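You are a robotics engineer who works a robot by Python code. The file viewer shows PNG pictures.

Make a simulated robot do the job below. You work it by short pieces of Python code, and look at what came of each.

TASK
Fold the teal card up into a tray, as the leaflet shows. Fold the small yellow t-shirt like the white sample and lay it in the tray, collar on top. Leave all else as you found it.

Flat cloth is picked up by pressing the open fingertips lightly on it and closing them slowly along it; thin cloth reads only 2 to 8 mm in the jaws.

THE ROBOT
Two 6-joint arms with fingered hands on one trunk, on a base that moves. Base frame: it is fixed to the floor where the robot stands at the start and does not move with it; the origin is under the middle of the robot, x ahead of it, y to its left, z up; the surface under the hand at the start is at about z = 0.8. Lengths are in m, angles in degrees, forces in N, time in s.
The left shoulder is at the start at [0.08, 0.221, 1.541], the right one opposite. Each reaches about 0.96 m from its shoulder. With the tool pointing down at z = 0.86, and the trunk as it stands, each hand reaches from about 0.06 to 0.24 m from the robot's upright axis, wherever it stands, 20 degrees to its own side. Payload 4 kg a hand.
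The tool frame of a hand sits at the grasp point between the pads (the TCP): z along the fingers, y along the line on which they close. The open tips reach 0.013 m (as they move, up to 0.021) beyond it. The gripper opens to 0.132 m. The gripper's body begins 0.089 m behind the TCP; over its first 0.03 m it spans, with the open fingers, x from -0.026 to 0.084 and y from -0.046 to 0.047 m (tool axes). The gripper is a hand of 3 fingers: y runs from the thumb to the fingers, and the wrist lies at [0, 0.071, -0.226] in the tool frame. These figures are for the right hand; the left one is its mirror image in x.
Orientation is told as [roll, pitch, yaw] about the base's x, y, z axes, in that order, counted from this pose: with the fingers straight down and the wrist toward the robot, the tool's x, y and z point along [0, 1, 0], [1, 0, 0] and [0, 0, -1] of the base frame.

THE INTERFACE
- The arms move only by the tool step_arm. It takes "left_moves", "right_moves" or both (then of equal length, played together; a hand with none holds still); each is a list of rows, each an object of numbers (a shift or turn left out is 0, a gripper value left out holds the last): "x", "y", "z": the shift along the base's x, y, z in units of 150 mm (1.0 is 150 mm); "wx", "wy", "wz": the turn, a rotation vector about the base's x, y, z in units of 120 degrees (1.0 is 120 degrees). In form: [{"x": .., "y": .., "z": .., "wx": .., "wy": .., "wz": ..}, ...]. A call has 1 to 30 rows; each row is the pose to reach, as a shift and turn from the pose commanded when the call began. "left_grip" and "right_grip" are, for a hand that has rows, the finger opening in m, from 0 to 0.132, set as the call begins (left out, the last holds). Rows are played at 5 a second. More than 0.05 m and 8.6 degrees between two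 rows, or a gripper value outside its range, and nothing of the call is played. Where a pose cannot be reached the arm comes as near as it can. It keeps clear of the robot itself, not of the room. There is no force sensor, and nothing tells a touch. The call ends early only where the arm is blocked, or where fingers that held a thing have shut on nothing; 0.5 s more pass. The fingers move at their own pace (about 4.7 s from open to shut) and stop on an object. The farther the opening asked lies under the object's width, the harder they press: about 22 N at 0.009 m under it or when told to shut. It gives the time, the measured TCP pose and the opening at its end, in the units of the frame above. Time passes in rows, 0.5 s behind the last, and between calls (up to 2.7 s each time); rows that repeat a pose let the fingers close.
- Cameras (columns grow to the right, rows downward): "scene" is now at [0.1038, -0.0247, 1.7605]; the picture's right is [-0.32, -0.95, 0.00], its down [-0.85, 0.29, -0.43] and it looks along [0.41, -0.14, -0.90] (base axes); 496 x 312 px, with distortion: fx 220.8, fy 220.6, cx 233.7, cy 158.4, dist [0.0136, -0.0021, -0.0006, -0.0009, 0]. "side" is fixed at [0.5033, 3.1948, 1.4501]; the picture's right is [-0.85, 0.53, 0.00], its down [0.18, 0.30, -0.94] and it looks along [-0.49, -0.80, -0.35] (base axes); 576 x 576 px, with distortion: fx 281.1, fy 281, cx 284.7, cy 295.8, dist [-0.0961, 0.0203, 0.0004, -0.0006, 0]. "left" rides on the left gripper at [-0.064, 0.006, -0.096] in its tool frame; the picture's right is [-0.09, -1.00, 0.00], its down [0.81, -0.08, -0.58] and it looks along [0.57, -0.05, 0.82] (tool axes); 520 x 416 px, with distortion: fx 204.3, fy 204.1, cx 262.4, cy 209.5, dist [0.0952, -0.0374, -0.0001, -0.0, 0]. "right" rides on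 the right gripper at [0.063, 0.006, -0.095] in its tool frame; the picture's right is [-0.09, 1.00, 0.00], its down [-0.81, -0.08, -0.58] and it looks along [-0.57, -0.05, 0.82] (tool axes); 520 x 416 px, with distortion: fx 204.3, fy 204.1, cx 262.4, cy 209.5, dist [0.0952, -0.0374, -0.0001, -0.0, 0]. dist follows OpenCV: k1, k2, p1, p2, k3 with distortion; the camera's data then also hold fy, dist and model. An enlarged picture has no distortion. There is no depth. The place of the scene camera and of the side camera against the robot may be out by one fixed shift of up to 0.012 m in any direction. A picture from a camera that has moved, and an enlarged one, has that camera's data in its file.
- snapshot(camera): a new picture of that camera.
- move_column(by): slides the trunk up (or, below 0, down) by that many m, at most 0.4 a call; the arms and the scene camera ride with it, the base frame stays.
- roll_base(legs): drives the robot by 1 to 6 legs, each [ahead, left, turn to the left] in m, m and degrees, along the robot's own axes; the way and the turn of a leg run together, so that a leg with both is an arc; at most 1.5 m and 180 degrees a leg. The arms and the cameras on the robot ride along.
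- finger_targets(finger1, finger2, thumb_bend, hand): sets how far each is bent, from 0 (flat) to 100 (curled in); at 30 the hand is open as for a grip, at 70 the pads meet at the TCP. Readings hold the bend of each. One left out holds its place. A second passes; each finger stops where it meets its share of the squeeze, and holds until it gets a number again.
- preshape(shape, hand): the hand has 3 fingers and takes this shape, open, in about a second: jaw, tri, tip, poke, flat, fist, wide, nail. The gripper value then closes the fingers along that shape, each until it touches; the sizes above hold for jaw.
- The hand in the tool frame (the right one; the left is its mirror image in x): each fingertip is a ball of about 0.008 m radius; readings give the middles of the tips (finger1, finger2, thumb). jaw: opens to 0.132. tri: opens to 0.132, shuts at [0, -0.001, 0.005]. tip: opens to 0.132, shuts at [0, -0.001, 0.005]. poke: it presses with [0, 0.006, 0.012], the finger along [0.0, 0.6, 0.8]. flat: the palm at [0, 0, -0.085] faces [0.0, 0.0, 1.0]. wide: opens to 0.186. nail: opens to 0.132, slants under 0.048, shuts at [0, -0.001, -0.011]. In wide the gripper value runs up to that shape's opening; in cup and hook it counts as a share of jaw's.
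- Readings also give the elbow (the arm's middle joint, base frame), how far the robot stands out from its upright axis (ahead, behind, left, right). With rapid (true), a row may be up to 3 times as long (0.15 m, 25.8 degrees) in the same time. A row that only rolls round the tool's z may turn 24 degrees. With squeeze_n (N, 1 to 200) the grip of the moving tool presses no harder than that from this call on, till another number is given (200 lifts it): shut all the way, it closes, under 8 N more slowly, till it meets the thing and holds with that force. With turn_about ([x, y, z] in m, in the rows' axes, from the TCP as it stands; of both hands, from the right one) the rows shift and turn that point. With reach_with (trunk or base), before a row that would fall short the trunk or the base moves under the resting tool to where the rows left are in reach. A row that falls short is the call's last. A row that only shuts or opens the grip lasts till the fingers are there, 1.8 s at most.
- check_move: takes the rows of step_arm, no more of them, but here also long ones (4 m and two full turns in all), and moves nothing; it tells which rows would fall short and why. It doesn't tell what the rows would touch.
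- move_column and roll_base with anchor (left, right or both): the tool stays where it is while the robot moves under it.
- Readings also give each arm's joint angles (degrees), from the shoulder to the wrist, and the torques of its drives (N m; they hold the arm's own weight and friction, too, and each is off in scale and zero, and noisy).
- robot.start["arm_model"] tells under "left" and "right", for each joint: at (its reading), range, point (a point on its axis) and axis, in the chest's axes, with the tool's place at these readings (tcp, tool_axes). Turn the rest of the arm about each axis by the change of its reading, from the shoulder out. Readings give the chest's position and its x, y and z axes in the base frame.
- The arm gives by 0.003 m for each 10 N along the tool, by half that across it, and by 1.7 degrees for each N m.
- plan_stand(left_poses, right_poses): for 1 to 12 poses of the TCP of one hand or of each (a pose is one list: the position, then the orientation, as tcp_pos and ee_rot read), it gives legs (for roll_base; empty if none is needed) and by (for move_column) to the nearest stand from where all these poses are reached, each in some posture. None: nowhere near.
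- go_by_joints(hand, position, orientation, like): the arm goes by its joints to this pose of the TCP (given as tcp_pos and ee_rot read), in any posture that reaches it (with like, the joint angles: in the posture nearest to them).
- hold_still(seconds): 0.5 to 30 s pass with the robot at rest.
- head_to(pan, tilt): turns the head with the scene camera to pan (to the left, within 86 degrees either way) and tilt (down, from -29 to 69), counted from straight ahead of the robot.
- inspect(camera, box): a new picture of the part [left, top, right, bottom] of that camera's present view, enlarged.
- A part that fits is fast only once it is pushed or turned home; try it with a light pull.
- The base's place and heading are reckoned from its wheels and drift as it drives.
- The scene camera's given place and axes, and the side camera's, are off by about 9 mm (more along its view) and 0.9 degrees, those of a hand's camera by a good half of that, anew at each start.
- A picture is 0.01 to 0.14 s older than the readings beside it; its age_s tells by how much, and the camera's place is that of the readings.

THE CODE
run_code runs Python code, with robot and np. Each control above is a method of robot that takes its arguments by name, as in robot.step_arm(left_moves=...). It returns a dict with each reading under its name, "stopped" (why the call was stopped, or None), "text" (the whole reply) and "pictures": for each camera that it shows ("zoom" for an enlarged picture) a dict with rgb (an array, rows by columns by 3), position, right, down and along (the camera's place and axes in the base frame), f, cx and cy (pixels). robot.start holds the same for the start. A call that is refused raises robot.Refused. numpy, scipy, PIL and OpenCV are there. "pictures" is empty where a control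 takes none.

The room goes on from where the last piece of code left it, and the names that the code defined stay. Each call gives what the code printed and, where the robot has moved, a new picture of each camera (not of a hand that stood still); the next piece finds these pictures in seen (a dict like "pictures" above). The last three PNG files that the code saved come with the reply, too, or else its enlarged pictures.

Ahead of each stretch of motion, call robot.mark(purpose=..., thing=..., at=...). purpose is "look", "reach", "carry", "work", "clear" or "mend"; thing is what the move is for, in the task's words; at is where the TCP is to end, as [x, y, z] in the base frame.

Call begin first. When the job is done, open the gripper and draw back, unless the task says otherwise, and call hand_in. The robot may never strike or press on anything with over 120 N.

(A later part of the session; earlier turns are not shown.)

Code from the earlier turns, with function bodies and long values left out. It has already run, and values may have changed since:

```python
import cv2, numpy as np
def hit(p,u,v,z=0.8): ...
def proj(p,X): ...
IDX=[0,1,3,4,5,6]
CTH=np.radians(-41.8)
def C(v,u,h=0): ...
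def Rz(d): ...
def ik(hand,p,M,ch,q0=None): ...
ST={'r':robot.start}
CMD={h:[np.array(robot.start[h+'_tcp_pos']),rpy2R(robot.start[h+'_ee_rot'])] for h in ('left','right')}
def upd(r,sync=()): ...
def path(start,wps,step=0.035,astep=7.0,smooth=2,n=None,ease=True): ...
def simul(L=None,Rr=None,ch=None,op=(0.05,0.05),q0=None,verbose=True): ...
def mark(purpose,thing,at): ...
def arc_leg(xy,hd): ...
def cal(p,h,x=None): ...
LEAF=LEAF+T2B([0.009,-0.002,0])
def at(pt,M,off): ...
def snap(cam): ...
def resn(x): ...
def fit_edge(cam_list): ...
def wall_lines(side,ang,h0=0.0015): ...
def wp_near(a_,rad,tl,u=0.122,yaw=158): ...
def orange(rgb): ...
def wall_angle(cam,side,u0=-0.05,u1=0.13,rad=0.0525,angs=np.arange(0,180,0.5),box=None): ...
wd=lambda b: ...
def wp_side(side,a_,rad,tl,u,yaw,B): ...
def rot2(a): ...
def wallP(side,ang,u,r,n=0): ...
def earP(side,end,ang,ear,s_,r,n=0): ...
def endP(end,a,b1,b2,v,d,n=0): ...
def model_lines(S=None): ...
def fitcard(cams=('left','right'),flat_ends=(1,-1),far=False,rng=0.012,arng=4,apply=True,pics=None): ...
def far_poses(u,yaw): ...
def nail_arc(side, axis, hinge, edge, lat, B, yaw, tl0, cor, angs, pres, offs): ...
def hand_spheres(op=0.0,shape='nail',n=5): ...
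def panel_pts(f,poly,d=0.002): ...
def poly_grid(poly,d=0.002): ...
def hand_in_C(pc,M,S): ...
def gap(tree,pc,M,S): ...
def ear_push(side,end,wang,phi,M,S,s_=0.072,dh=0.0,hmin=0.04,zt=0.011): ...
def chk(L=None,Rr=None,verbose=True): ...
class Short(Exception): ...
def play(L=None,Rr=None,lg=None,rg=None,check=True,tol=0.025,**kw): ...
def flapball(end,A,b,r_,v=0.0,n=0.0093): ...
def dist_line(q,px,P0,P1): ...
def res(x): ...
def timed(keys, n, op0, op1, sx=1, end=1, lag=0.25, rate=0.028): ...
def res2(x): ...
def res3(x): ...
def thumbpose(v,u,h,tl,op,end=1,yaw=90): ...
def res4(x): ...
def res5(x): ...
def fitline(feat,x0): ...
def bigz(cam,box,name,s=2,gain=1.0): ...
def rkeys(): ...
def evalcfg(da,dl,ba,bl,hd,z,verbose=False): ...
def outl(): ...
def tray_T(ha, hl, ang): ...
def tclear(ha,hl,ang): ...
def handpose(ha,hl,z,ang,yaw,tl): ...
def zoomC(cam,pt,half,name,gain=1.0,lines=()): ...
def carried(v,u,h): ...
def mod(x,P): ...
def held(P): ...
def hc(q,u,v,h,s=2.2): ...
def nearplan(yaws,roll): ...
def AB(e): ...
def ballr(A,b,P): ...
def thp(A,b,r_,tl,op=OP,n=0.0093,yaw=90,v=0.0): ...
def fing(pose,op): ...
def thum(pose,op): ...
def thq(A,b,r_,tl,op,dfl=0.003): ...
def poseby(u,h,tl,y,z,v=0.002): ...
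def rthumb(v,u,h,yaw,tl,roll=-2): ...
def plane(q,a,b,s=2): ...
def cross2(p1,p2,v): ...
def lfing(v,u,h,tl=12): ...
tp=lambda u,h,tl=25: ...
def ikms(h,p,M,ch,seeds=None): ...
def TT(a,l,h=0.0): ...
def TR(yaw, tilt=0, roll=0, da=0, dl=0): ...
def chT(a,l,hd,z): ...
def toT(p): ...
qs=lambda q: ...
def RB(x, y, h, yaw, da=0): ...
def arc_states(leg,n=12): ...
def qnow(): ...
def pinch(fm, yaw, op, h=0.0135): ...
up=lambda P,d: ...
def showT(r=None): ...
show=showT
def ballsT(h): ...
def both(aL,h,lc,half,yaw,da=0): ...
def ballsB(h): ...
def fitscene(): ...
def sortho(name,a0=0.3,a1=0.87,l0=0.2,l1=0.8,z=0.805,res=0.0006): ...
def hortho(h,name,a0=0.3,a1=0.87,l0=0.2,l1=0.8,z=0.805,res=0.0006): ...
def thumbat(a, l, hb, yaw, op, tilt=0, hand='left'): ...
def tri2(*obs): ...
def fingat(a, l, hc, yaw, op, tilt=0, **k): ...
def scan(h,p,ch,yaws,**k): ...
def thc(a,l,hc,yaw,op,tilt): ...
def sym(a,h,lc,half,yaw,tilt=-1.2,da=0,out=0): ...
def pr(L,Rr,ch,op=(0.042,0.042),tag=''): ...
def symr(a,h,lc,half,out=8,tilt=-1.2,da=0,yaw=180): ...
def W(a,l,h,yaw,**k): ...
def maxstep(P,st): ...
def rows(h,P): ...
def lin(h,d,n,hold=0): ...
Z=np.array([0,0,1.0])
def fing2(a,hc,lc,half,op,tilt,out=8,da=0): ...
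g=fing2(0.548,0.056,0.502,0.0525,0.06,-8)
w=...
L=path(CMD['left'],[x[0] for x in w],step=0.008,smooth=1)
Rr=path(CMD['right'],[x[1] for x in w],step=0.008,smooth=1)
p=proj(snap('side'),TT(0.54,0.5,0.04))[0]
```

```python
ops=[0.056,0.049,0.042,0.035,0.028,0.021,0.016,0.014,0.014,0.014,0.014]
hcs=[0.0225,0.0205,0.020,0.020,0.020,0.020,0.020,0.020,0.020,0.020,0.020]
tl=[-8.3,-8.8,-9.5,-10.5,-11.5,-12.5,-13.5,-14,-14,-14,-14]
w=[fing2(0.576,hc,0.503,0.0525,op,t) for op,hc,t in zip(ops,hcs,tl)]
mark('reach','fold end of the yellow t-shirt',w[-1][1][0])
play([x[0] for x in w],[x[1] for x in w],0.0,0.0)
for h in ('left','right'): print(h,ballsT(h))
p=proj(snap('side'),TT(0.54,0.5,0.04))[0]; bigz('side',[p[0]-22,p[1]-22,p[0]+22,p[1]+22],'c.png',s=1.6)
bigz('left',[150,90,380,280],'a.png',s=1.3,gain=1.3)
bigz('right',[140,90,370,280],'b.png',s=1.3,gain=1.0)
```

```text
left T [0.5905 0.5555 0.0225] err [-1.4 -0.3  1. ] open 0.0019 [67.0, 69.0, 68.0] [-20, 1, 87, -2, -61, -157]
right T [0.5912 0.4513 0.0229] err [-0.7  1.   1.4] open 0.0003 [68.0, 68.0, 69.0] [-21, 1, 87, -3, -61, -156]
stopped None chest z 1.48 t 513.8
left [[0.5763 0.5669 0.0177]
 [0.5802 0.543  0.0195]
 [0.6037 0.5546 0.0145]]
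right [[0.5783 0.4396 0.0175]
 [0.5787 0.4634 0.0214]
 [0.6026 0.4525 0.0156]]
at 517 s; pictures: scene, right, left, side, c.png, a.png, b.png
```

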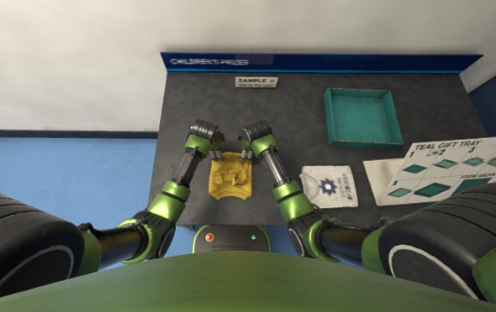

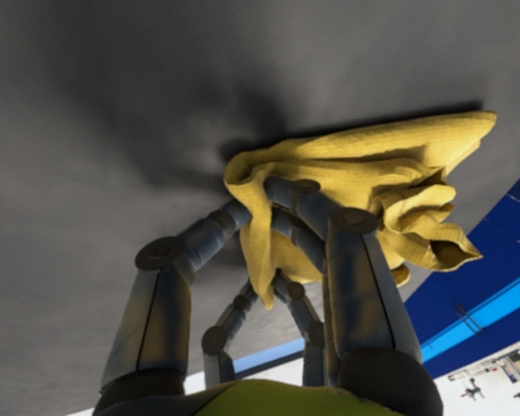

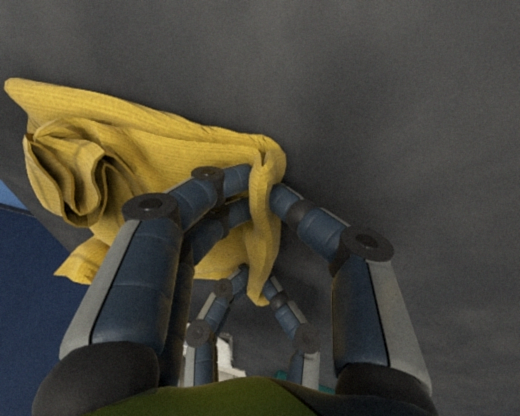

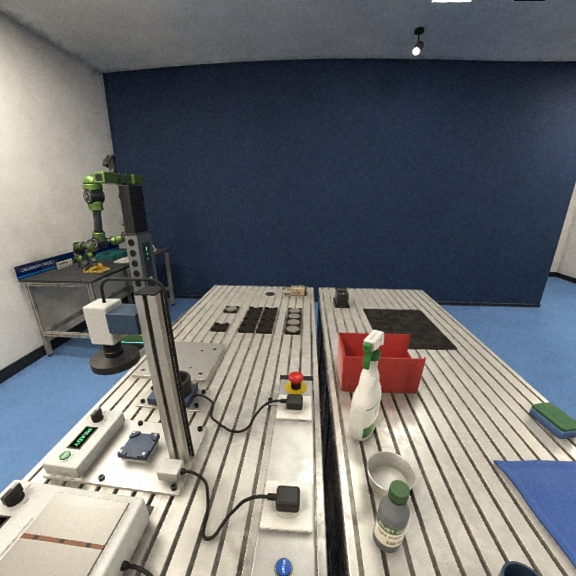

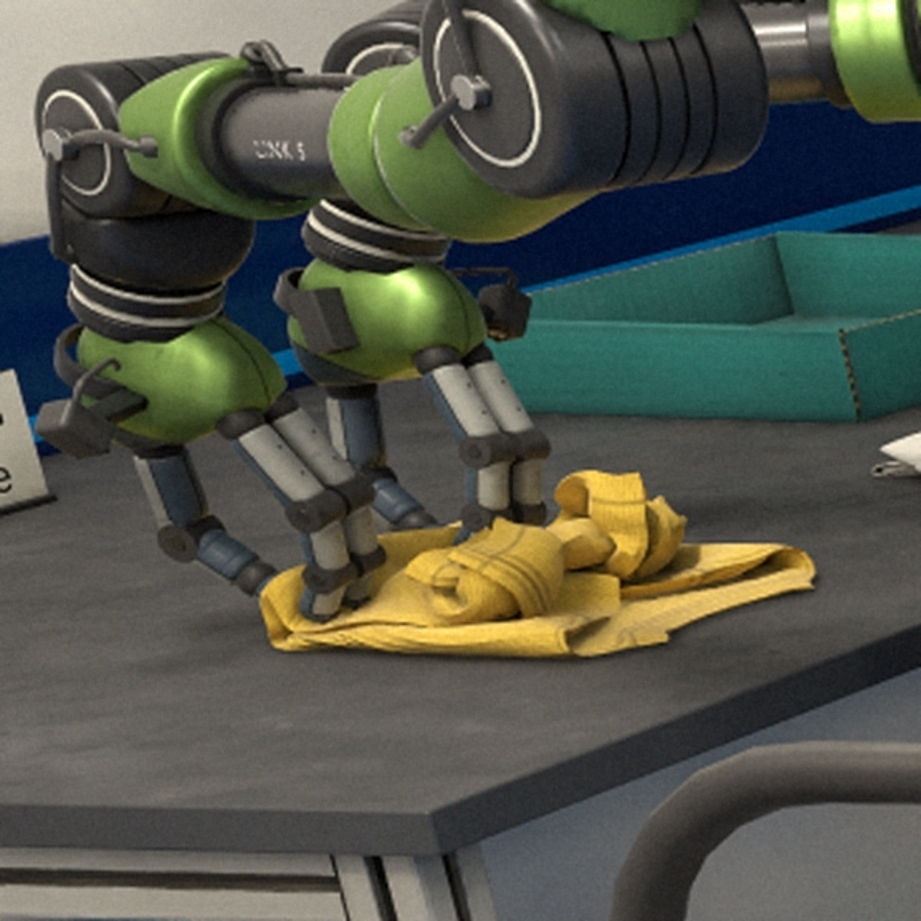

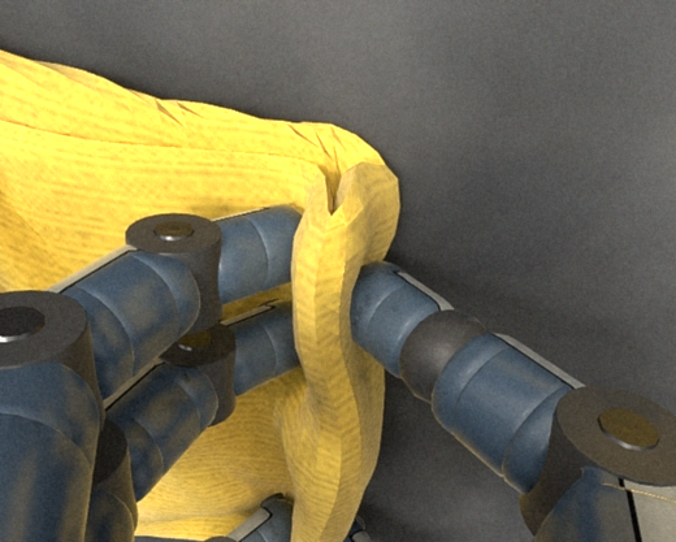

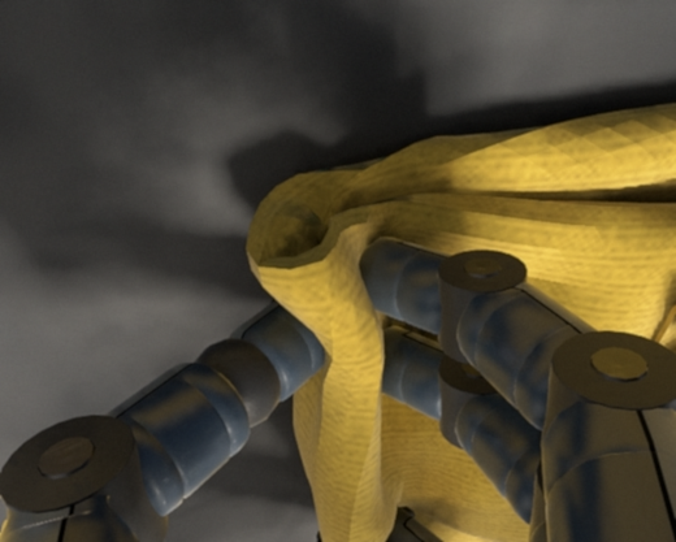

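```python
print(LEAF.shape, np.round([toT(p) for p in LEAF[[0,-1]]],3), np.round(toT(LEAF[np.argmax(LEAF[:,2])]),3))
sortho('a.png',0.55,1.10,-0.32,0.15,0.854,0.0006)
print([np.round(toT(C(v,u,0.054)),3) for v in (-0.137,0.137) for u in (-0.14,0.14)], np.degrees(CTH)+36)
```

```text
(800, 3) [[ 0.387 -0.094  0.   ]
 [ 0.574 -0.499  0.262]] [ 0.537 -0.08   0.262]
[array([ 0.634, -0.225,  0.054]), array([0.654, 0.054, 0.054]), array([ 0.907, -0.245,  0.054]), array([0.927, 0.035, 0.054])] -4.055733719502648
at 518 s; pictures: a.png
```

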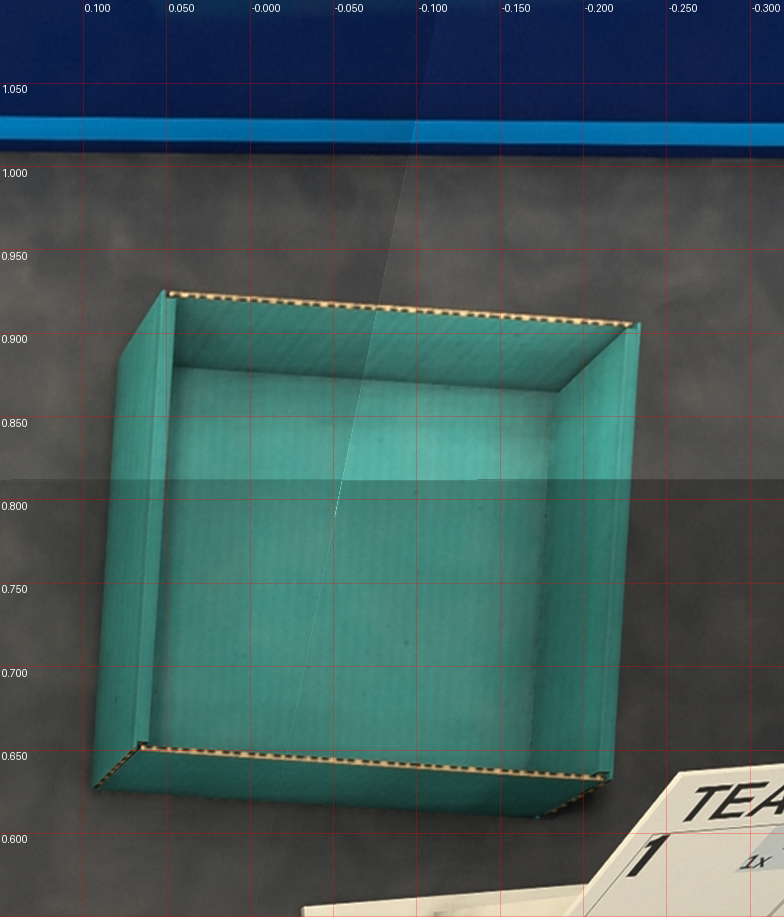

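```python
TC=np.array([0.7785,-0.088]); TY=-4.0
def trayP(v,h,tilt=-14,half=0.0525,u=0.0,out=8,yawoff=0.0):
    th=np.radians(TY+yawoff); ev=np.array([np.cos(np.radians(TY)),np.sin(np.radians(TY))]); eu=np.array([-ev[1],ev[0]]); eh=np.array([-np.sin(th),np.cos(th)])
    o=[]
    for s in (1,-1):
        c=TC+v*ev+u*eu+s*half*eh
        o.append([TT(c[0],c[1],h),Rz(TY+yawoff)@TR(180,tilt=tilt,dl=s*out)])
    return o
q0={h:np.array(ST['r'][h+'_joint angles'],float) for h in ('left','right')}
for ba,bl,hd,z in ((0.26,-0.06,0,1.48),(0.26,-0.06,0,1.58),(0.26,0.05,0,1.52),(0.26,0.05,0,1.58),(0.26,0.15,0,1.52),(0.26,0.15,0,1.58),(0.24,0.15,-15,1.52),(0.24,0.15,-15,1.58),(0.24,0.25,-20,1.52),(0.24,0.25,-20,1.58)):
    for tl in (-14,0):
        ch=chT(ba,bl,hd,z)
        ws=[trayP(0.17,0.225,-14),trayP(0.10,0.21,-14),trayP(-0.02,0.12,tl),trayP(-0.08,0.035,tl)]
        L=path(ws[0][0],[w[0] for w in ws[1:]]); Rr=path(ws[0][1],[w[1] for w in ws[1:]])
        q,bad,worst=simul([ws[0][0]]+L,[ws[0][1]]+Rr,ch,op=(0.01,0.01),q0=q0,verbose=False)
        print((ba,bl,hd,z,tl),bad,worst['r-leaf'],worst['l-leaf'],worst['arms'],np.round(q['left'][IDX]),np.round(q['right'][IDX]))
```

```text
(0.26, -0.06, 0, 1.48, -14) [] (-0.034, 'fore2', 12) (0.099, 'fore2', 12) (0.046, 'wrist/wrist', 0) [ -24.    0.   90.   -2.  -63. -158.] [ -19.   -4.   94.   -4.  -64. -154.]
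(0.26, -0.06, 0, 1.48, 0) [] (-0.036, 'fore2', 12) (0.081, 'fore2', 12) (0.046, 'wrist/wrist', 0) [ -28.   -8.   96.  -12.  -50. -149.] [ -23.  -11.  100.  -15.  -50. -144.]
(0.26, -0.06, 0, 1.58, -14) [] (0.007, 'fore2', 12) (0.104, 'fore2', 12) (0.046, 'wrist/wrist', 0) [ -24.    5.   68.   -3.  -45. -157.] [ -19.    0.   73.   -4.  -46. -153.]
(0.26, -0.06, 0, 1.58, 0) [] (-0.017, 'fore2', 12) (0.082, 'fore2', 12) (0.046, 'wrist/wrist', 0) [ -28.   -3.   74.  -17.  -33. -142.] [ -23.   -7.   78.  -21.  -34. -136.]
(0.26, 0.05, 0, 1.52, -14) [('r', 0), ('r', 1), ('r', 2), ('r', 3), ('r', 4), ('r', 5), ('r', 6), ('r', 7), ('r', 8), ('r', 9), ('r', 10), ('r', 11), ('r', 12)] (-0.019, 'fore2', 12) (0.121, 'fore2', 12) (0.046, 'wrist/wrist', 0) [ -37.   11.   71.  -10.  -56. -141.] [  -1.   -6.   89.    6.  -57. -172.]
(0.26, 0.05, 0, 1.52, 0) [('r', 0), ('r', 1), ('r', 2), ('r', 3), ('r', 4), ('r', 5), ('r', 6), ('r', 7), ('r', 8), ('r', 9), ('r', 10), ('r', 11), ('r', 12)] (-0.032, 'fore2', 12) (0.083, 'wrist', 12) (0.046, 'wrist/wrist', 0) [ -42.    3.   78.  -25.  -47. -127.] [  -2.  -14.   95.    3.  -41. -172.]
(0.26, 0.05, 0, 1.58, -14) [('l', 0), ('r', 0), ('r', 1), ('r', 2), ('r', 3), ('r', 4), ('r', 5), ('r', 6), ('r', 7), ('r', 8), ('r', 9), ('r', 10), ('r', 11), ('r', 12)] (0.005, 'fore2', 12) (0.123, 'fore2', 12) (0.046, 'wrist/wrist', 1) [ -37.   15.   54.  -11.  -43. -138.] [  -1.   -3.   76.    7.  -47. -172.]
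(0.26, 0.05, 0, 1.58, 0) [('l', 0), ('r', 0), ('r', 1), ('r', 2), ('r', 3), ('r', 4), ('r', 5), ('r', 6), ('r', 7), ('r', 8), ('r', 9), ('r', 10), ('r', 11), ('r', 12)] (-0.018, 'fore2', 12) (0.083, 'wrist', 12) (0.046, 'wrist/wrist', 1) [ -42.    7.   62.  -31.  -37. -119.] [  -2.  -11.   82.    4.  -31. -172.]
(0.26, 0.15, 0, 1.52, -14) [('l', 0), ('r', 0), ('l', 1), ('r', 1), ('l', 2), ('r', 2), ('l', 3), ('r', 3), ('l', 4), ('r', 4), ('l', 5), ('r', 5), ('l', 6), ('r', 6), ('l', 7), ('r', 7), ('l', 8), ('r', 8), ('l', 9), ('r', 9), ('l', 10), ('r', 10), ('l', 11), ('r', 11), ('l', 12), ('r', 12)] (-0.015, 'fore2', 12) (0.128, 'wrist', 12) (0.006, 'wrist/wrist', 5) [-46.  23.  52. 164.  52.  51.] [  16.   -3.   87.   14.  -61. -172.]
(0.26, 0.15, 0, 1.52, 0) [('l', 0), ('r', 0), ('l', 1), ('r', 1), ('l', 2), ('r', 2), ('l', 3), ('r', 3), ('l', 4), ('r', 4), ('l', 5), ('r', 5), ('r', 6), ('r', 7), ('r', 8), ('r', 9), ('r', 10), ('r', 11), ('r', 12)] (-0.025, 'fore2', 12) (0.083, 'wrist', 12) (0.038, 'f2/f2', 12) [-51.  16.  61. 148.  48.  66.] [  18.  -11.   94.   21.  -47. -172.]
(0.26, 0.15, 0, 1.58, -14) [('l', 0), ('r', 0), ('l', 1), ('r', 1), ('l', 2), ('r', 2), ('l', 3), ('r', 3), ('l', 4), ('r', 4), ('r', 5), ('r', 6), ('r', 7), ('r', 8), ('r', 9), ('r', 10), ('r', 11), ('r', 12)] (0.012, 'fore2', 12) (0.128, 'wrist', 12) (0.04, 'f2/f2', 12) [ -46.   34.   22.  -22.  -33. -120.] [  16.    0.   73.   16.  -50. -172.]
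(0.26, 0.15, 0, 1.58, 0) [('l', 0), ('r', 0), ('l', 1), ('r', 1), ('l', 2), ('r', 2), ('l', 3), ('r', 3), ('l', 4), ('r', 4), ('l', 5), ('r', 5), ('l', 6), ('r', 6), ('l', 7), ('r', 7), ('l', 8), ('r', 8), ('l', 9), ('r', 9), ('l', 10), ('r', 10), ('l', 11), ('r', 11), ('l', 12), ('r', 12)] (-0.007, 'fore2', 12) (0.08, 'wrist', 12) (-0.016, 'wrist/wrist', 12) [-56.  41.  18. -48. -35. 172.] [  18.   -7.   80.   25.  -38. -172.]
(0.24, 0.15, -15, 1.52, -14) [('r', 0), ('r', 1), ('r', 2), ('r', 3), ('r', 4), ('r', 5), ('r', 6), ('r', 7), ('r', 8), ('r', 9), ('r', 10), ('r', 11), ('r', 12)] (-0.012, 'fore2', 12) (0.128, 'wrist', 12) (0.045, 'wrist/wrist', 0) [ -32.   15.   65.  -14.  -56. -130.] [  -4.    9.   73.   12.  -57. -172.]
(0.24, 0.15, -15, 1.52, 0) [('r', 0), ('r', 1), ('r', 2), ('r', 3), ('r', 4), ('r', 5), ('r', 6), ('r', 7), ('r', 8), ('r', 9), ('r', 10), ('r', 11), ('r', 12)] (-0.029, 'fore2', 12) (0.083, 'wrist', 12) (0.044, 'f2/f2', 12) [ -37.    8.   72.  -32.  -51. -115.] [  -3.    0.   82.   16.  -44. -172.]
(0.24, 0.15, -15, 1.58, -14) [('l', 0), ('r', 0), ('l', 1), ('r', 1), ('l', 2), ('r', 2), ('l', 3), ('r', 3), ('l', 4), ('r', 4), ('l', 5), ('r', 5), ('l', 6), ('r', 6), ('l', 7), ('r', 7), ('l', 8), ('r', 8), ('l', 9), ('r', 9), ('l', 10), ('r', 10), ('r', 11), ('r', 12)] (0.265, 'elb', 1) (0.128, 'wrist', 12) (0.046, 'wrist/wrist', 1) [-32.  20.  47. 162.  43.  55.] [  21.  124.    2.  108. -113. -172.]
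(0.24, 0.15, -15, 1.58, 0) [('l', 0), ('r', 0), ('l', 1), ('r', 1), ('l', 2), ('r', 2), ('l', 3), ('r', 3), ('l', 4), ('r', 4), ('l', 5), ('r', 5), ('r', 6), ('r', 7), ('r', 8), ('r', 9), ('r', 10), ('r', 11), ('r', 12)] (0.265, 'elb', 1) (0.083, 'wrist', 12) (0.046, 'wrist/wrist', 1) [-37.  13.  55. 141.  41.  75.] [  23.  124.    2.  117. -106. -172.]
(0.24, 0.25, -20, 1.52, -14) [('l', 0), ('r', 0), ('l', 1), ('r', 1), ('l', 2), ('r', 2), ('l', 3), ('r', 3), ('l', 4), ('r', 4), ('l', 5), ('r', 5), ('l', 6), ('r', 6), ('l', 7), ('r', 7), ('l', 8), ('r', 8), ('l', 9), ('r', 9), ('l', 10), ('r', 10), ('l', 11), ('r', 11), ('l', 12), ('r', 12)] (0.25, 'elb', 3) (0.147, 'fore2', 12) (0.042, 'f2/f2', 1) [-35.  45.  19. -22. -43. 172.] [  22.  124.    2.   80. -115. -172.]
(0.24, 0.25, -20, 1.52, 0) [('l', 0), ('r', 0), ('l', 1), ('r', 1), ('l', 2), ('r', 2), ('l', 3), ('r', 3), ('l', 4), ('r', 4), ('l', 5), ('r', 5), ('l', 6), ('r', 6), ('l', 7), ('r', 7), ('l', 8), ('r', 8), ('l', 9), ('r', 9), ('l', 10), ('r', 10), ('l', 11), ('r', 11), ('l', 12), ('r', 12)] (0.26, 'elb', 1) (0.09, 'wrist', 12) (0.042, 'f2/f2', 1) [-42.  39.  31. -40. -48. 172.] [  26.  124.    2.   92. -115. -172.]
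(0.24, 0.25, -20, 1.58, -14) [('l', 0), ('r', 0), ('l', 1), ('r', 1), ('l', 2), ('r', 2), ('l', 3), ('r', 3), ('l', 4), ('r', 4), ('r', 5), ('r', 6), ('r', 7), ('r', 8), ('r', 9), ('r', 10), ('l', 11), ('r', 11), ('l', 12), ('r', 12)] (0.044, 'fore2', 12) (0.128, 'wrist', 12) (0.033, 't2/f2', 11) [ -35.   42.    6.  -31.  -29. -103.] [   3.   27.   37.   22.  -43. -172.]
(0.24, 0.25, -20, 1.58, 0) [('l', 0), ('r', 0), ('l', 1), ('r', 1), ('l', 2), ('r', 2), ('l', 3), ('r', 3), ('l', 4), ('r', 4), ('l', 5), ('r', 5), ('l', 6), ('r', 6), ('l', 7), ('r', 7), ('l', 8), ('r', 8), ('l', 9), ('r', 9), ('l', 10), ('r', 10), ('l', 11), ('r', 11), ('l', 12), ('r', 12)] (0.236, 'elb', 4) (0.069, 'wrist', 12) (0.035, 'wrist/f', 3) [-44.  44.  15. -51. -37. 172.] [  23.  124.    2.   87.  -51. -172.]
at 518 s; pictures: none, as the robot has not moved
```

```python
for ba in (0.08,0.12,0.16,0.20):
  for bl,hd in ((-0.07,0),(-0.01,0),(0.03,-8)):
    for z in (1.58,):
      for tl,t0 in ((-14,20),(-24,20)):
        ch=chT(ba,bl,hd,z)
        ws=[trayP(0.165,0.225,t0,u=0.01),trayP(0.09,0.20,t0*0.5,u=0.01),trayP(-0.02,0.12,tl*0.6,u=0.01),trayP(-0.08,0.042,tl,u=0.01)]
        L=path(ws[0][0],[w[0] for w in ws[1:]]); Rr=path(ws[0][1],[w[1] for w in ws[1:]])
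        q,bad,worst=simul(([ws[0][0]]+L)[::-1],([ws[0][1]]+Rr)[::-1],ch,op=(0.01,0.01),q0=q0,verbose=False)
        qe,_=ik('right',*ws[-1][1],ch,q0['right'])
        print((ba,bl,hd,z,tl),[b[0]+str(b[1]) for b in bad],len(L),worst['r-leaf'],np.round(q['left'][IDX]),np.round(q['right'][IDX]),np.round(qe[IDX]))
```

```text
(0.08, -0.07, 0, 1.58, -14) ['l0', 'r0', 'l1', 'r1', 'l2', 'r2', 'l3', 'r3', 'l4', 'r4', 'r5', 'r6', 'l7', 'r7', 'l8', 'l9', 'r9', 'l10', 'r10', 'l11', 'r11'] 11 (0.054, 'fore2', 0) [ -13.   60.    2.  -19.   -2. -149.] [-12.  59.   3. 122.   6.  73.] [ -15.   40.   15.   -1.  -27. -159.]
(0.08, -0.07, 0, 1.58, -24) ['l0', 'r0', 'l1', 'r1', 'l2', 'r2', 'l3', 'r3', 'l4', 'r4', 'l5', 'l6', 'l7', 'l8', 'l9', 'r9', 'l10', 'r10', 'l11', 'r11'] 11 (0.063, 'fore2', 0) [ -13.   60.    2.  -19.   -2. -149.] [-12.  58.   4. -68.  -7. -97.] [ -13.   36.   27.    3.  -44. -163.]
(0.08, -0.01, 0, 1.58, -14) ['l0', 'r0', 'l1', 'l2', 'r2', 'l3', 'r3', 'l4', 'r4', 'l5', 'r5', 'l6', 'r6', 'l7', 'r7', 'l8', 'r8', 'l9', 'r9', 'l10', 'r10', 'l11', 'r11'] 11 (0.059, 'fore2', 0) [ -19.   48.   27.   -9.  -16. -157.] [ -7.  54.  12. 134.   7.  58.] [  -8.   43.    6.    4.  -22. -169.]
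(0.08, -0.01, 0, 1.58, -24) ['l0', 'r0', 'l1', 'r1', 'l2', 'r2', 'l3', 'r3', 'l4', 'l5', 'l6', 'l7', 'l8', 'l9', 'l10', 'r10', 'l11', 'r11'] 11 (0.062, 'fore2', 0) [ -19.   48.   27.  -10.  -16. -157.] [  -7.   54.   12.  -46.   -7. -122.] [  -7.   35.   27.    5.  -44. -170.]
(0.08, 0.03, -8, 1.58, -14) ['l0', 'r0', 'l1', 'r1', 'l2', 'r2', 'l3', 'r3', 'l4', 'r4', 'r5', 'r6', 'r7', 'l8', 'r8', 'l9', 'r9', 'l10', 'r10', 'l11', 'r11'] 11 (0.043, 'fore2', 0) [ -13.   52.   18.  -36.  -13. -129.] [ -12.   57.    9.   -7.   -5. -163.] [ -13.   35.   27.    4.  -34. -171.]
(0.08, 0.03, -8, 1.58, -24) ['l0', 'r0', 'l1', 'r1', 'l2', 'r2', 'l3', 'r3', 'l4', 'r4', 'l5', 'r5', 'l6', 'r6', 'l7', 'r7', 'l8', 'r8', 'l9', 'r9', 'l10', 'r10', 'l11', 'r11'] 11 (0.064, 'fore2', 0) [ -13.   50.   21.  -29.  -14. -136.] [ -12.   46.   32.   -1.  -17. -168.] [ -12.   36.   27.    5.  -46. -171.]
(0.12, -0.07, 0, 1.58, -14) ['l11'] 11 (0.035, 'fore2', 0) [ -14.   54.   12.  -42.   -7. -127.] [ -13.   44.   31.  -35.  -18. -131.] [ -16.   28.   34.   -3.  -35. -156.]
(0.12, -0.07, 0, 1.58, -24) ['l0', 'r0', 'l1', 'r1', 'l2', 'r2', 'l3', 'r3', 'l4', 'r4', 'l5', 'r5', 'l6', 'r6', 'l7', 'r7', 'l8', 'r8', 'l9', 'r9', 'l10', 'r10', 'l11', 'r11'] 11 (0.081, 'fore2', 0) [   4.  124.    2.   93.  -39. -172.] [-14.  48.  29. -34. -21. 172.] [ -14.   42.    9.    4.  -34. -163.]
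(0.12, -0.01, 0, 1.58, -14) ['l0', 'l1', 'l10', 'l11'] 11 (0.029, 'fore2', 0) [-19.  57.   6. -69.  -8. -97.] [  -7.   40.   38.  -18.  -19. -151.] [  -9.   24.   41.    2.  -38. -166.]
(0.12, -0.01, 0, 1.58, -24) ['l0', 'r0', 'l1', 'r1', 'l2', 'r2', 'l3', 'r3', 'l4', 'r4', 'r5', 'r6', 'r7', 'r8', 'r9', 'l10', 'r10', 'l11', 'r11'] 11 (0.083, 'fore2', 0) [-19.  57.   6. -69.  -8. -97.] [  18.  124.    2.  102. -115. -172.] [  -8.   42.    8.    7.  -33. -172.]
(0.12, 0.03, -8, 1.58, -14) ['r0', 'r1', 'l11', 'r11'] 11 (0.045, 'fore2', 0) [ -14.   53.   12.  -64.  -13. -100.] [ -12.   54.   12.  -30.   -6. -139.] [ -13.   35.   23.    6.  -30. -172.]
(0.12, 0.03, -8, 1.58, -24) ['l0', 'r0', 'l1', 'r1', 'l2', 'r2', 'l3', 'r3', 'l4', 'r4', 'l5', 'l6', 'l7', 'l11', 'r11'] 11 (0.062, 'fore2', 0) [-14.  53.  12. 116.  13.  80.] [ -12.   54.   12.  -30.   -6. -139.] [ -12.   35.   27.    6.  -44. -172.]
(0.16, -0.07, 0, 1.58, -14) [] 11 (0.023, 'fore2', 0) [ -15.   36.   46.  -15.  -22. -154.] [ -14.   32.   52.  -26.  -27. -141.] [ -17.   18.   50.   -4.  -42. -155.]
(0.16, -0.07, 0, 1.58, -24) [] 11 (0.052, 'fore', 0) [ -15.   36.   46.  -15.  -22. -154.] [ -14.   32.   52.  -26.  -27. -141.] [ -16.   28.   34.    3.  -44. -161.]
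(0.16, -0.01, 0, 1.58, -14) [] 11 (0.019, 'fore2', 0) [ -20.   41.   36.  -31.  -20. -135.] [  -8.   30.   56.  -14.  -26. -155.] [ -10.   15.   55.    1.  -43. -165.]
(0.16, -0.01, 0, 1.58, -24) ['l0', 'l1'] 11 (0.043, 'fore', 0) [ -20.   41.   36.  -31.  -20. -135.] [  -8.   30.   56.  -14.  -26. -155.] [  -9.   25.   40.    5.  -47. -169.]
(0.16, 0.03, -8, 1.58, -14) [] 11 (0.025, 'fore2', 0) [ -16.   36.   45.  -32.  -26. -134.] [ -12.   37.   44.   -9.  -21. -161.] [ -13.   21.   46.    5.  -40. -171.]
(0.16, 0.03, -8, 1.58, -24) ['r0', 'r1', 'r2', 'r3'] 11 (0.065, 'fore', 1) [ -16.   36.   45.  -32.  -26. -134.] [ -12.   37.   44.   -9.  -21. -161.] [ -13.   36.   20.    8.  -39. -172.]
(0.2, -0.07, 0, 1.58, -14) [] 11 (0.016, 'fore2', 0) [ -16.   27.   60.  -14.  -28. -155.] [ -15.   24.   65.  -24.  -32. -143.] [ -19.   11.   61.   -4.  -45. -153.]
(0.2, -0.07, 0, 1.58, -24) [] 11 (0.033, 'fore', 0) [ -16.   27.   60.  -14.  -28. -155.] [ -15.   24.   65.  -24.  -32. -143.] [ -17.   18.   50.    2.  -51. -159.]
(0.2, -0.01, 0, 1.58, -14) [] 11 (0.014, 'fore2', 0) [ -22.   31.   54.  -26.  -28. -141.] [  -8.   22.   68.  -13.  -31. -156.] [ -11.    8.   65.    1.  -46. -164.]
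(0.2, -0.01, 0, 1.58, -24) [] 11 (0.028, 'fore', 0) [ -22.   31.   54.  -26.  -28. -141.] [  -8.   22.   68.  -13.  -31. -156.] [  -9.   15.   54.    5.  -52. -168.]
(0.2, 0.03, -8, 1.58, -14) [] 11 (0.017, 'fore2', 0) [ -18.   28.   59.  -29.  -31. -137.] [ -13.   27.   60.   -8.  -27. -162.] [ -14.   13.   58.    4.  -44. -170.]
(0.2, 0.03, -8, 1.58, -24) ['r0', 'r1'] 11 (0.037, 'fore', 0) [ -18.   28.   59.  -29.  -31. -137.] [ -13.   27.   60.   -8.  -27. -162.] [ -13.   22.   45.    7.  -50. -172.]
at 518 s; pictures: none, as the robot has not moved
```

```python
w=[symr(0.591,0.06,0.503,0.0525,tilt=-12),symr(0.60,0.13,0.503,0.0525,tilt=-6),symr(0.635,0.185,0.503,0.0525,tilt=0),symr(0.70,0.205,0.503,0.0525,tilt=3)]
L=path(CMD['left'],[x[0] for x in w],step=0.02); Rr=path(CMD['right'],[x[1] for x in w],step=0.02)
simul(L,Rr,op=(0.01,0.01))
mark('carry','folded yellow t-shirt',w[-1][1][0]+0.1*Z)
play(L,Rr)
assert ST['r']['stopped'] is None
r=upd(robot.move_column(by=0.10),sync=('left','right')); show(r)
p=proj(snap('side'),TT(0.68,0.5,0.18))[0]; bigz('side',[p[0]-24,p[1]-24,p[0]+24,p[1]+24],'c.png',s=1.6)
zoomC('scene',TT(0.70,0.503,0.2),32,'a.png',1.0)
```

```text
n 15 bad [] {'l-leaf': (0.611, 'wrist', 6), 'l-board': (0.318, 't', 14), 'r-leaf': (0.395, 'elb', 0), 'r-board': (0.318, 't', 14), 'arms': (0.046, 'wrist/wrist', 2)} maxjump {'left': 3, 'right': 3} end q {'left': array([ -19.,   10.,  104.,   -7.,  -71., -159.]), 'right': array([ -19.,   10.,  105.,   -7.,  -71., -158.])}
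left T [0.6996 0.5557 0.2055] err [-0.4  0.2  0.5] open 0.0035 [69.0, 70.0, 68.0] [-19, 9, 106, -8, -72, -158]
right T [0.6993 0.4511 0.205 ] err [-0.7  0.6 -0. ] open 0.0016 [69.0, 69.0, 69.0] [-19, 9, 106, -8, -72, -158]
stopped None chest z 1.4799 t 521.3
left T [0.6987 0.5554 0.3047] err [0. 0. 0.] open 0.0035 [69.0, 70.0, 68.0] [-19, 9, 106, -8, -72, -158]
right T [0.6992 0.4516 0.3044] err [0. 0. 0.] open 0.0016 [69.0, 69.0, 69.0] [-19, 9, 106, -8, -72, -158]
stopped None chest z 1.5797 t 523.3
at 524 s; pictures: scene, right, left, side, c.png, a.png
```

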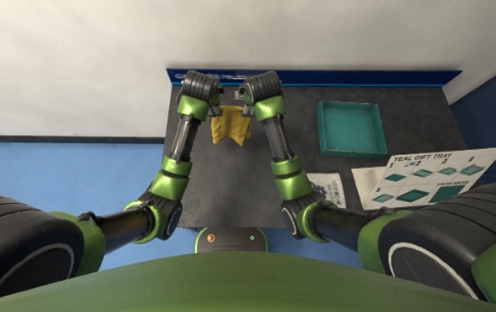

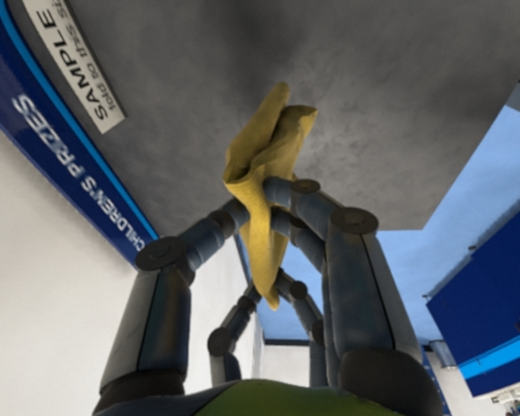

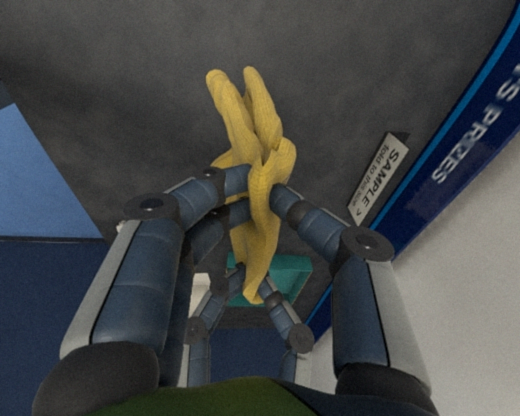

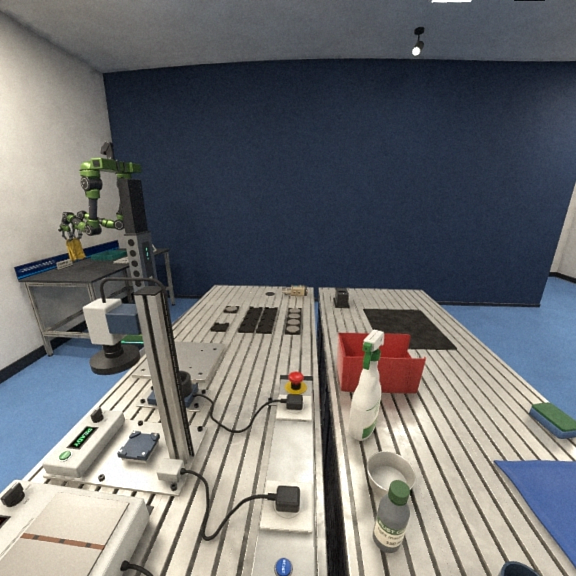

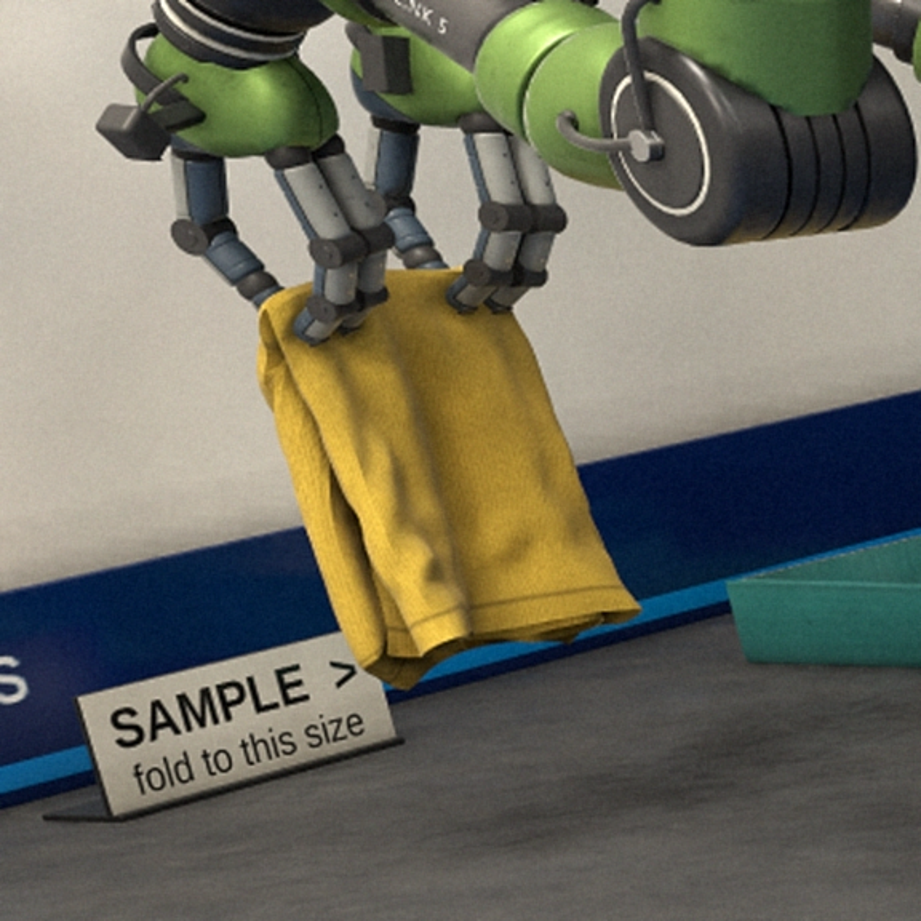

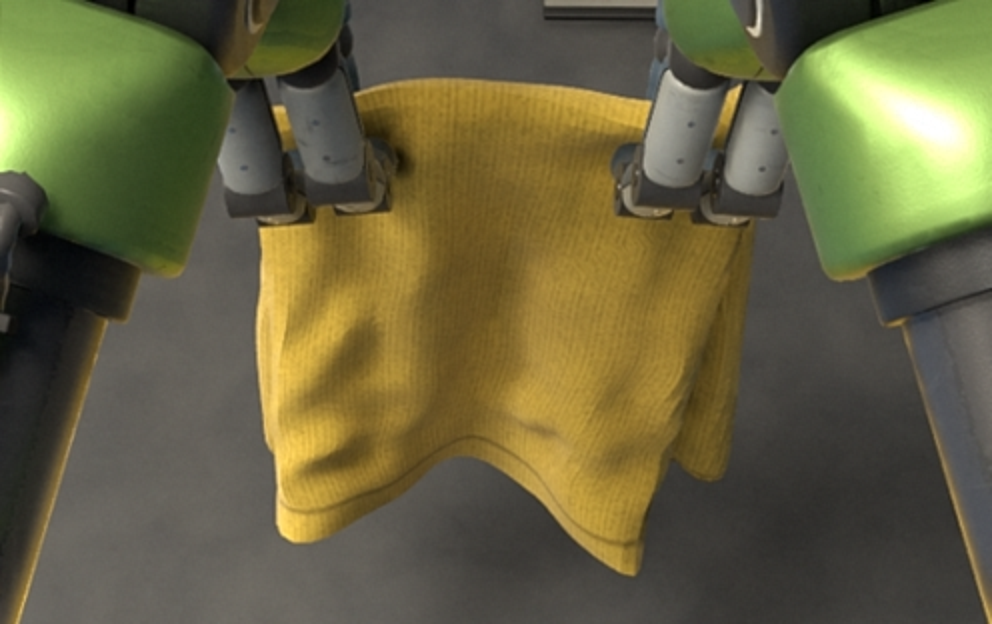

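```python
leg=arc_leg(TT(0.19,-0.048)[:2],-36.0); print(leg)
mark('carry','folded yellow t-shirt',TT(0.755,-0.10,0.305))
r=upd(robot.roll_base(legs=[leg]),sync=('left','right')); show(r)
print(r['robot x, y, heading'], toT(np.r_[r['robot x, y, heading'][:2],0.8]))
sortho('a.png',0.55,1.10,-0.32,0.15,0.854,0.0006)
p=proj(snap('side'),TT(0.75,-0.06,0.18))[0]; bigz('side',[p[0]-22,p[1]-22,p[0]+22,p[1]+22],'c.png',s=1.6)
```

```text
[0.05276343659161426, -0.5490919371944075, -0.3999999999999986]
left T [ 0.7506 -0.0074  0.3055] err [0. 0. 0.] open 0.0035 [69.0, 70.0, 68.0] [-19, 9, 106, -8, -72, -158]
right T [ 0.7494 -0.1118  0.3052] err [0. 0. 0.] open 0.0016 [69.0, 69.0, 69.0] [-19, 9, 106, -8, -72, -158]
stopped None chest z 1.5798 t 527.2
[0.1151, -0.1563, -36.9] [ 0.185  -0.0588  0.    ]
at 528 s; pictures: scene, right, left, side, a.png, c.png
```

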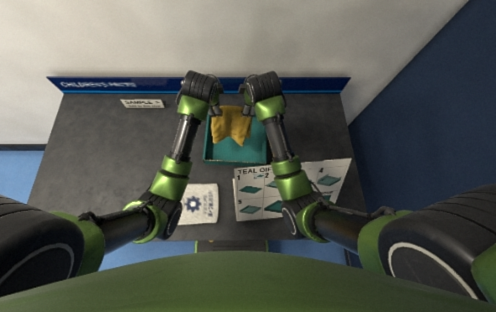

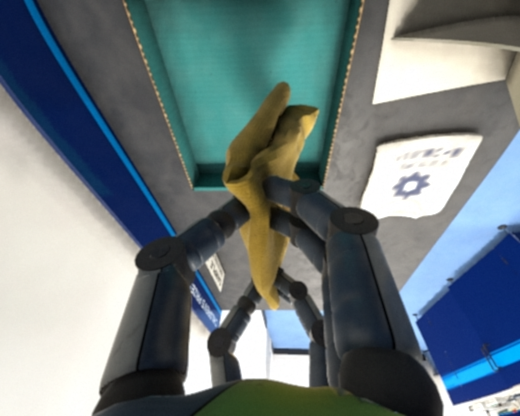

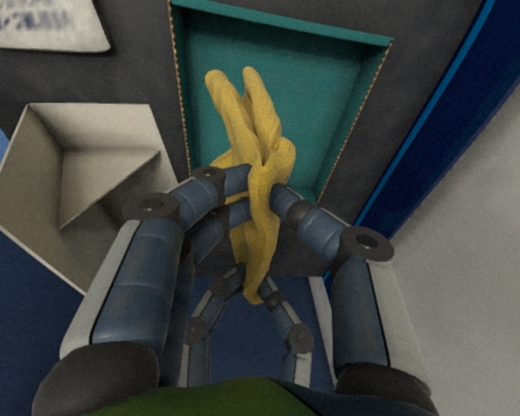

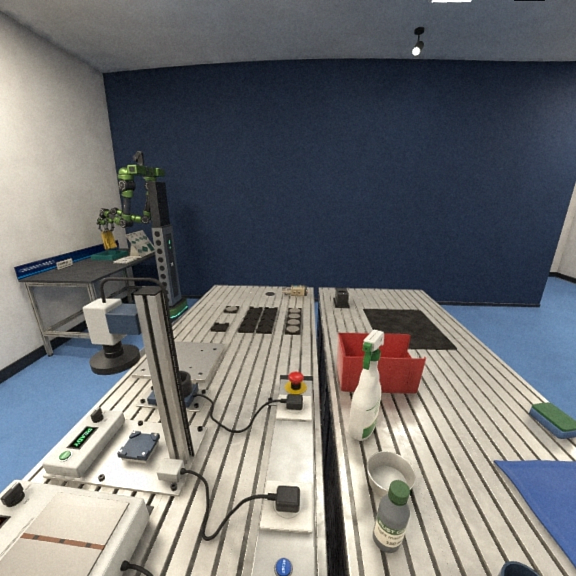

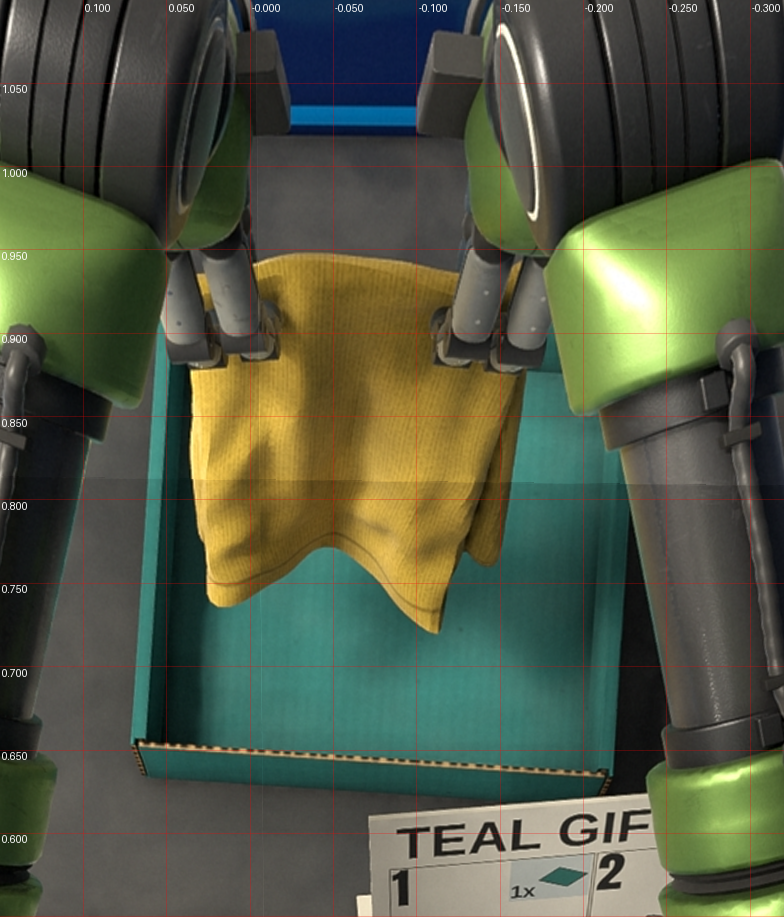

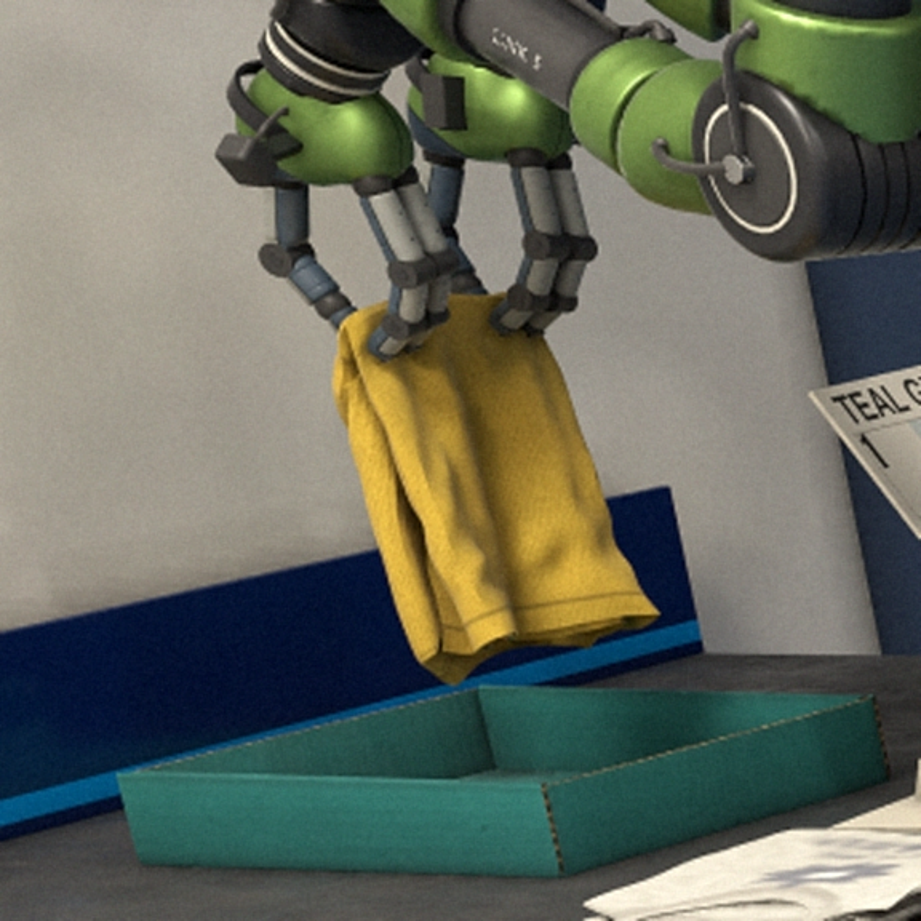

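```python
hortho('left','a.png',0.58,0.98,-0.28,0.12,0.854,0.0005)
hortho('right','b.png',0.58,0.98,-0.28,0.12,0.854,0.0005)
sc=cal(snap('scene'),'scene'); lc=cal(snap('left'),'left'); rc=cal(snap('right'),'right')
for nm,(u,v) in (('leaf tl',(234,168.5)),('leaf tr',(352,158))):
    print(nm,np.round(toT(hit(sc,u,v,1.062)),3))
print('hem R', np.round(toT(tri2((sc,243,146),(rc,316,108))[0] if isinstance(tri2((sc,243,146),(rc,316,108)),tuple) else tri2((sc,243,146),(rc,316,108))),3))
t=tri2((sc,214.5,143),(lc,211,74)); print('hem L', np.round(toT(t[0] if isinstance(t,tuple) else t),3))
```

```text
leaf tl [ 0.539 -0.069  0.262]
leaf tr [ 0.573 -0.49   0.262]
hem R [ 0.622  0.316 -0.677]
hem L [ 0.561  0.425 -0.675]
at 528 s; pictures: a.png, b.png
```

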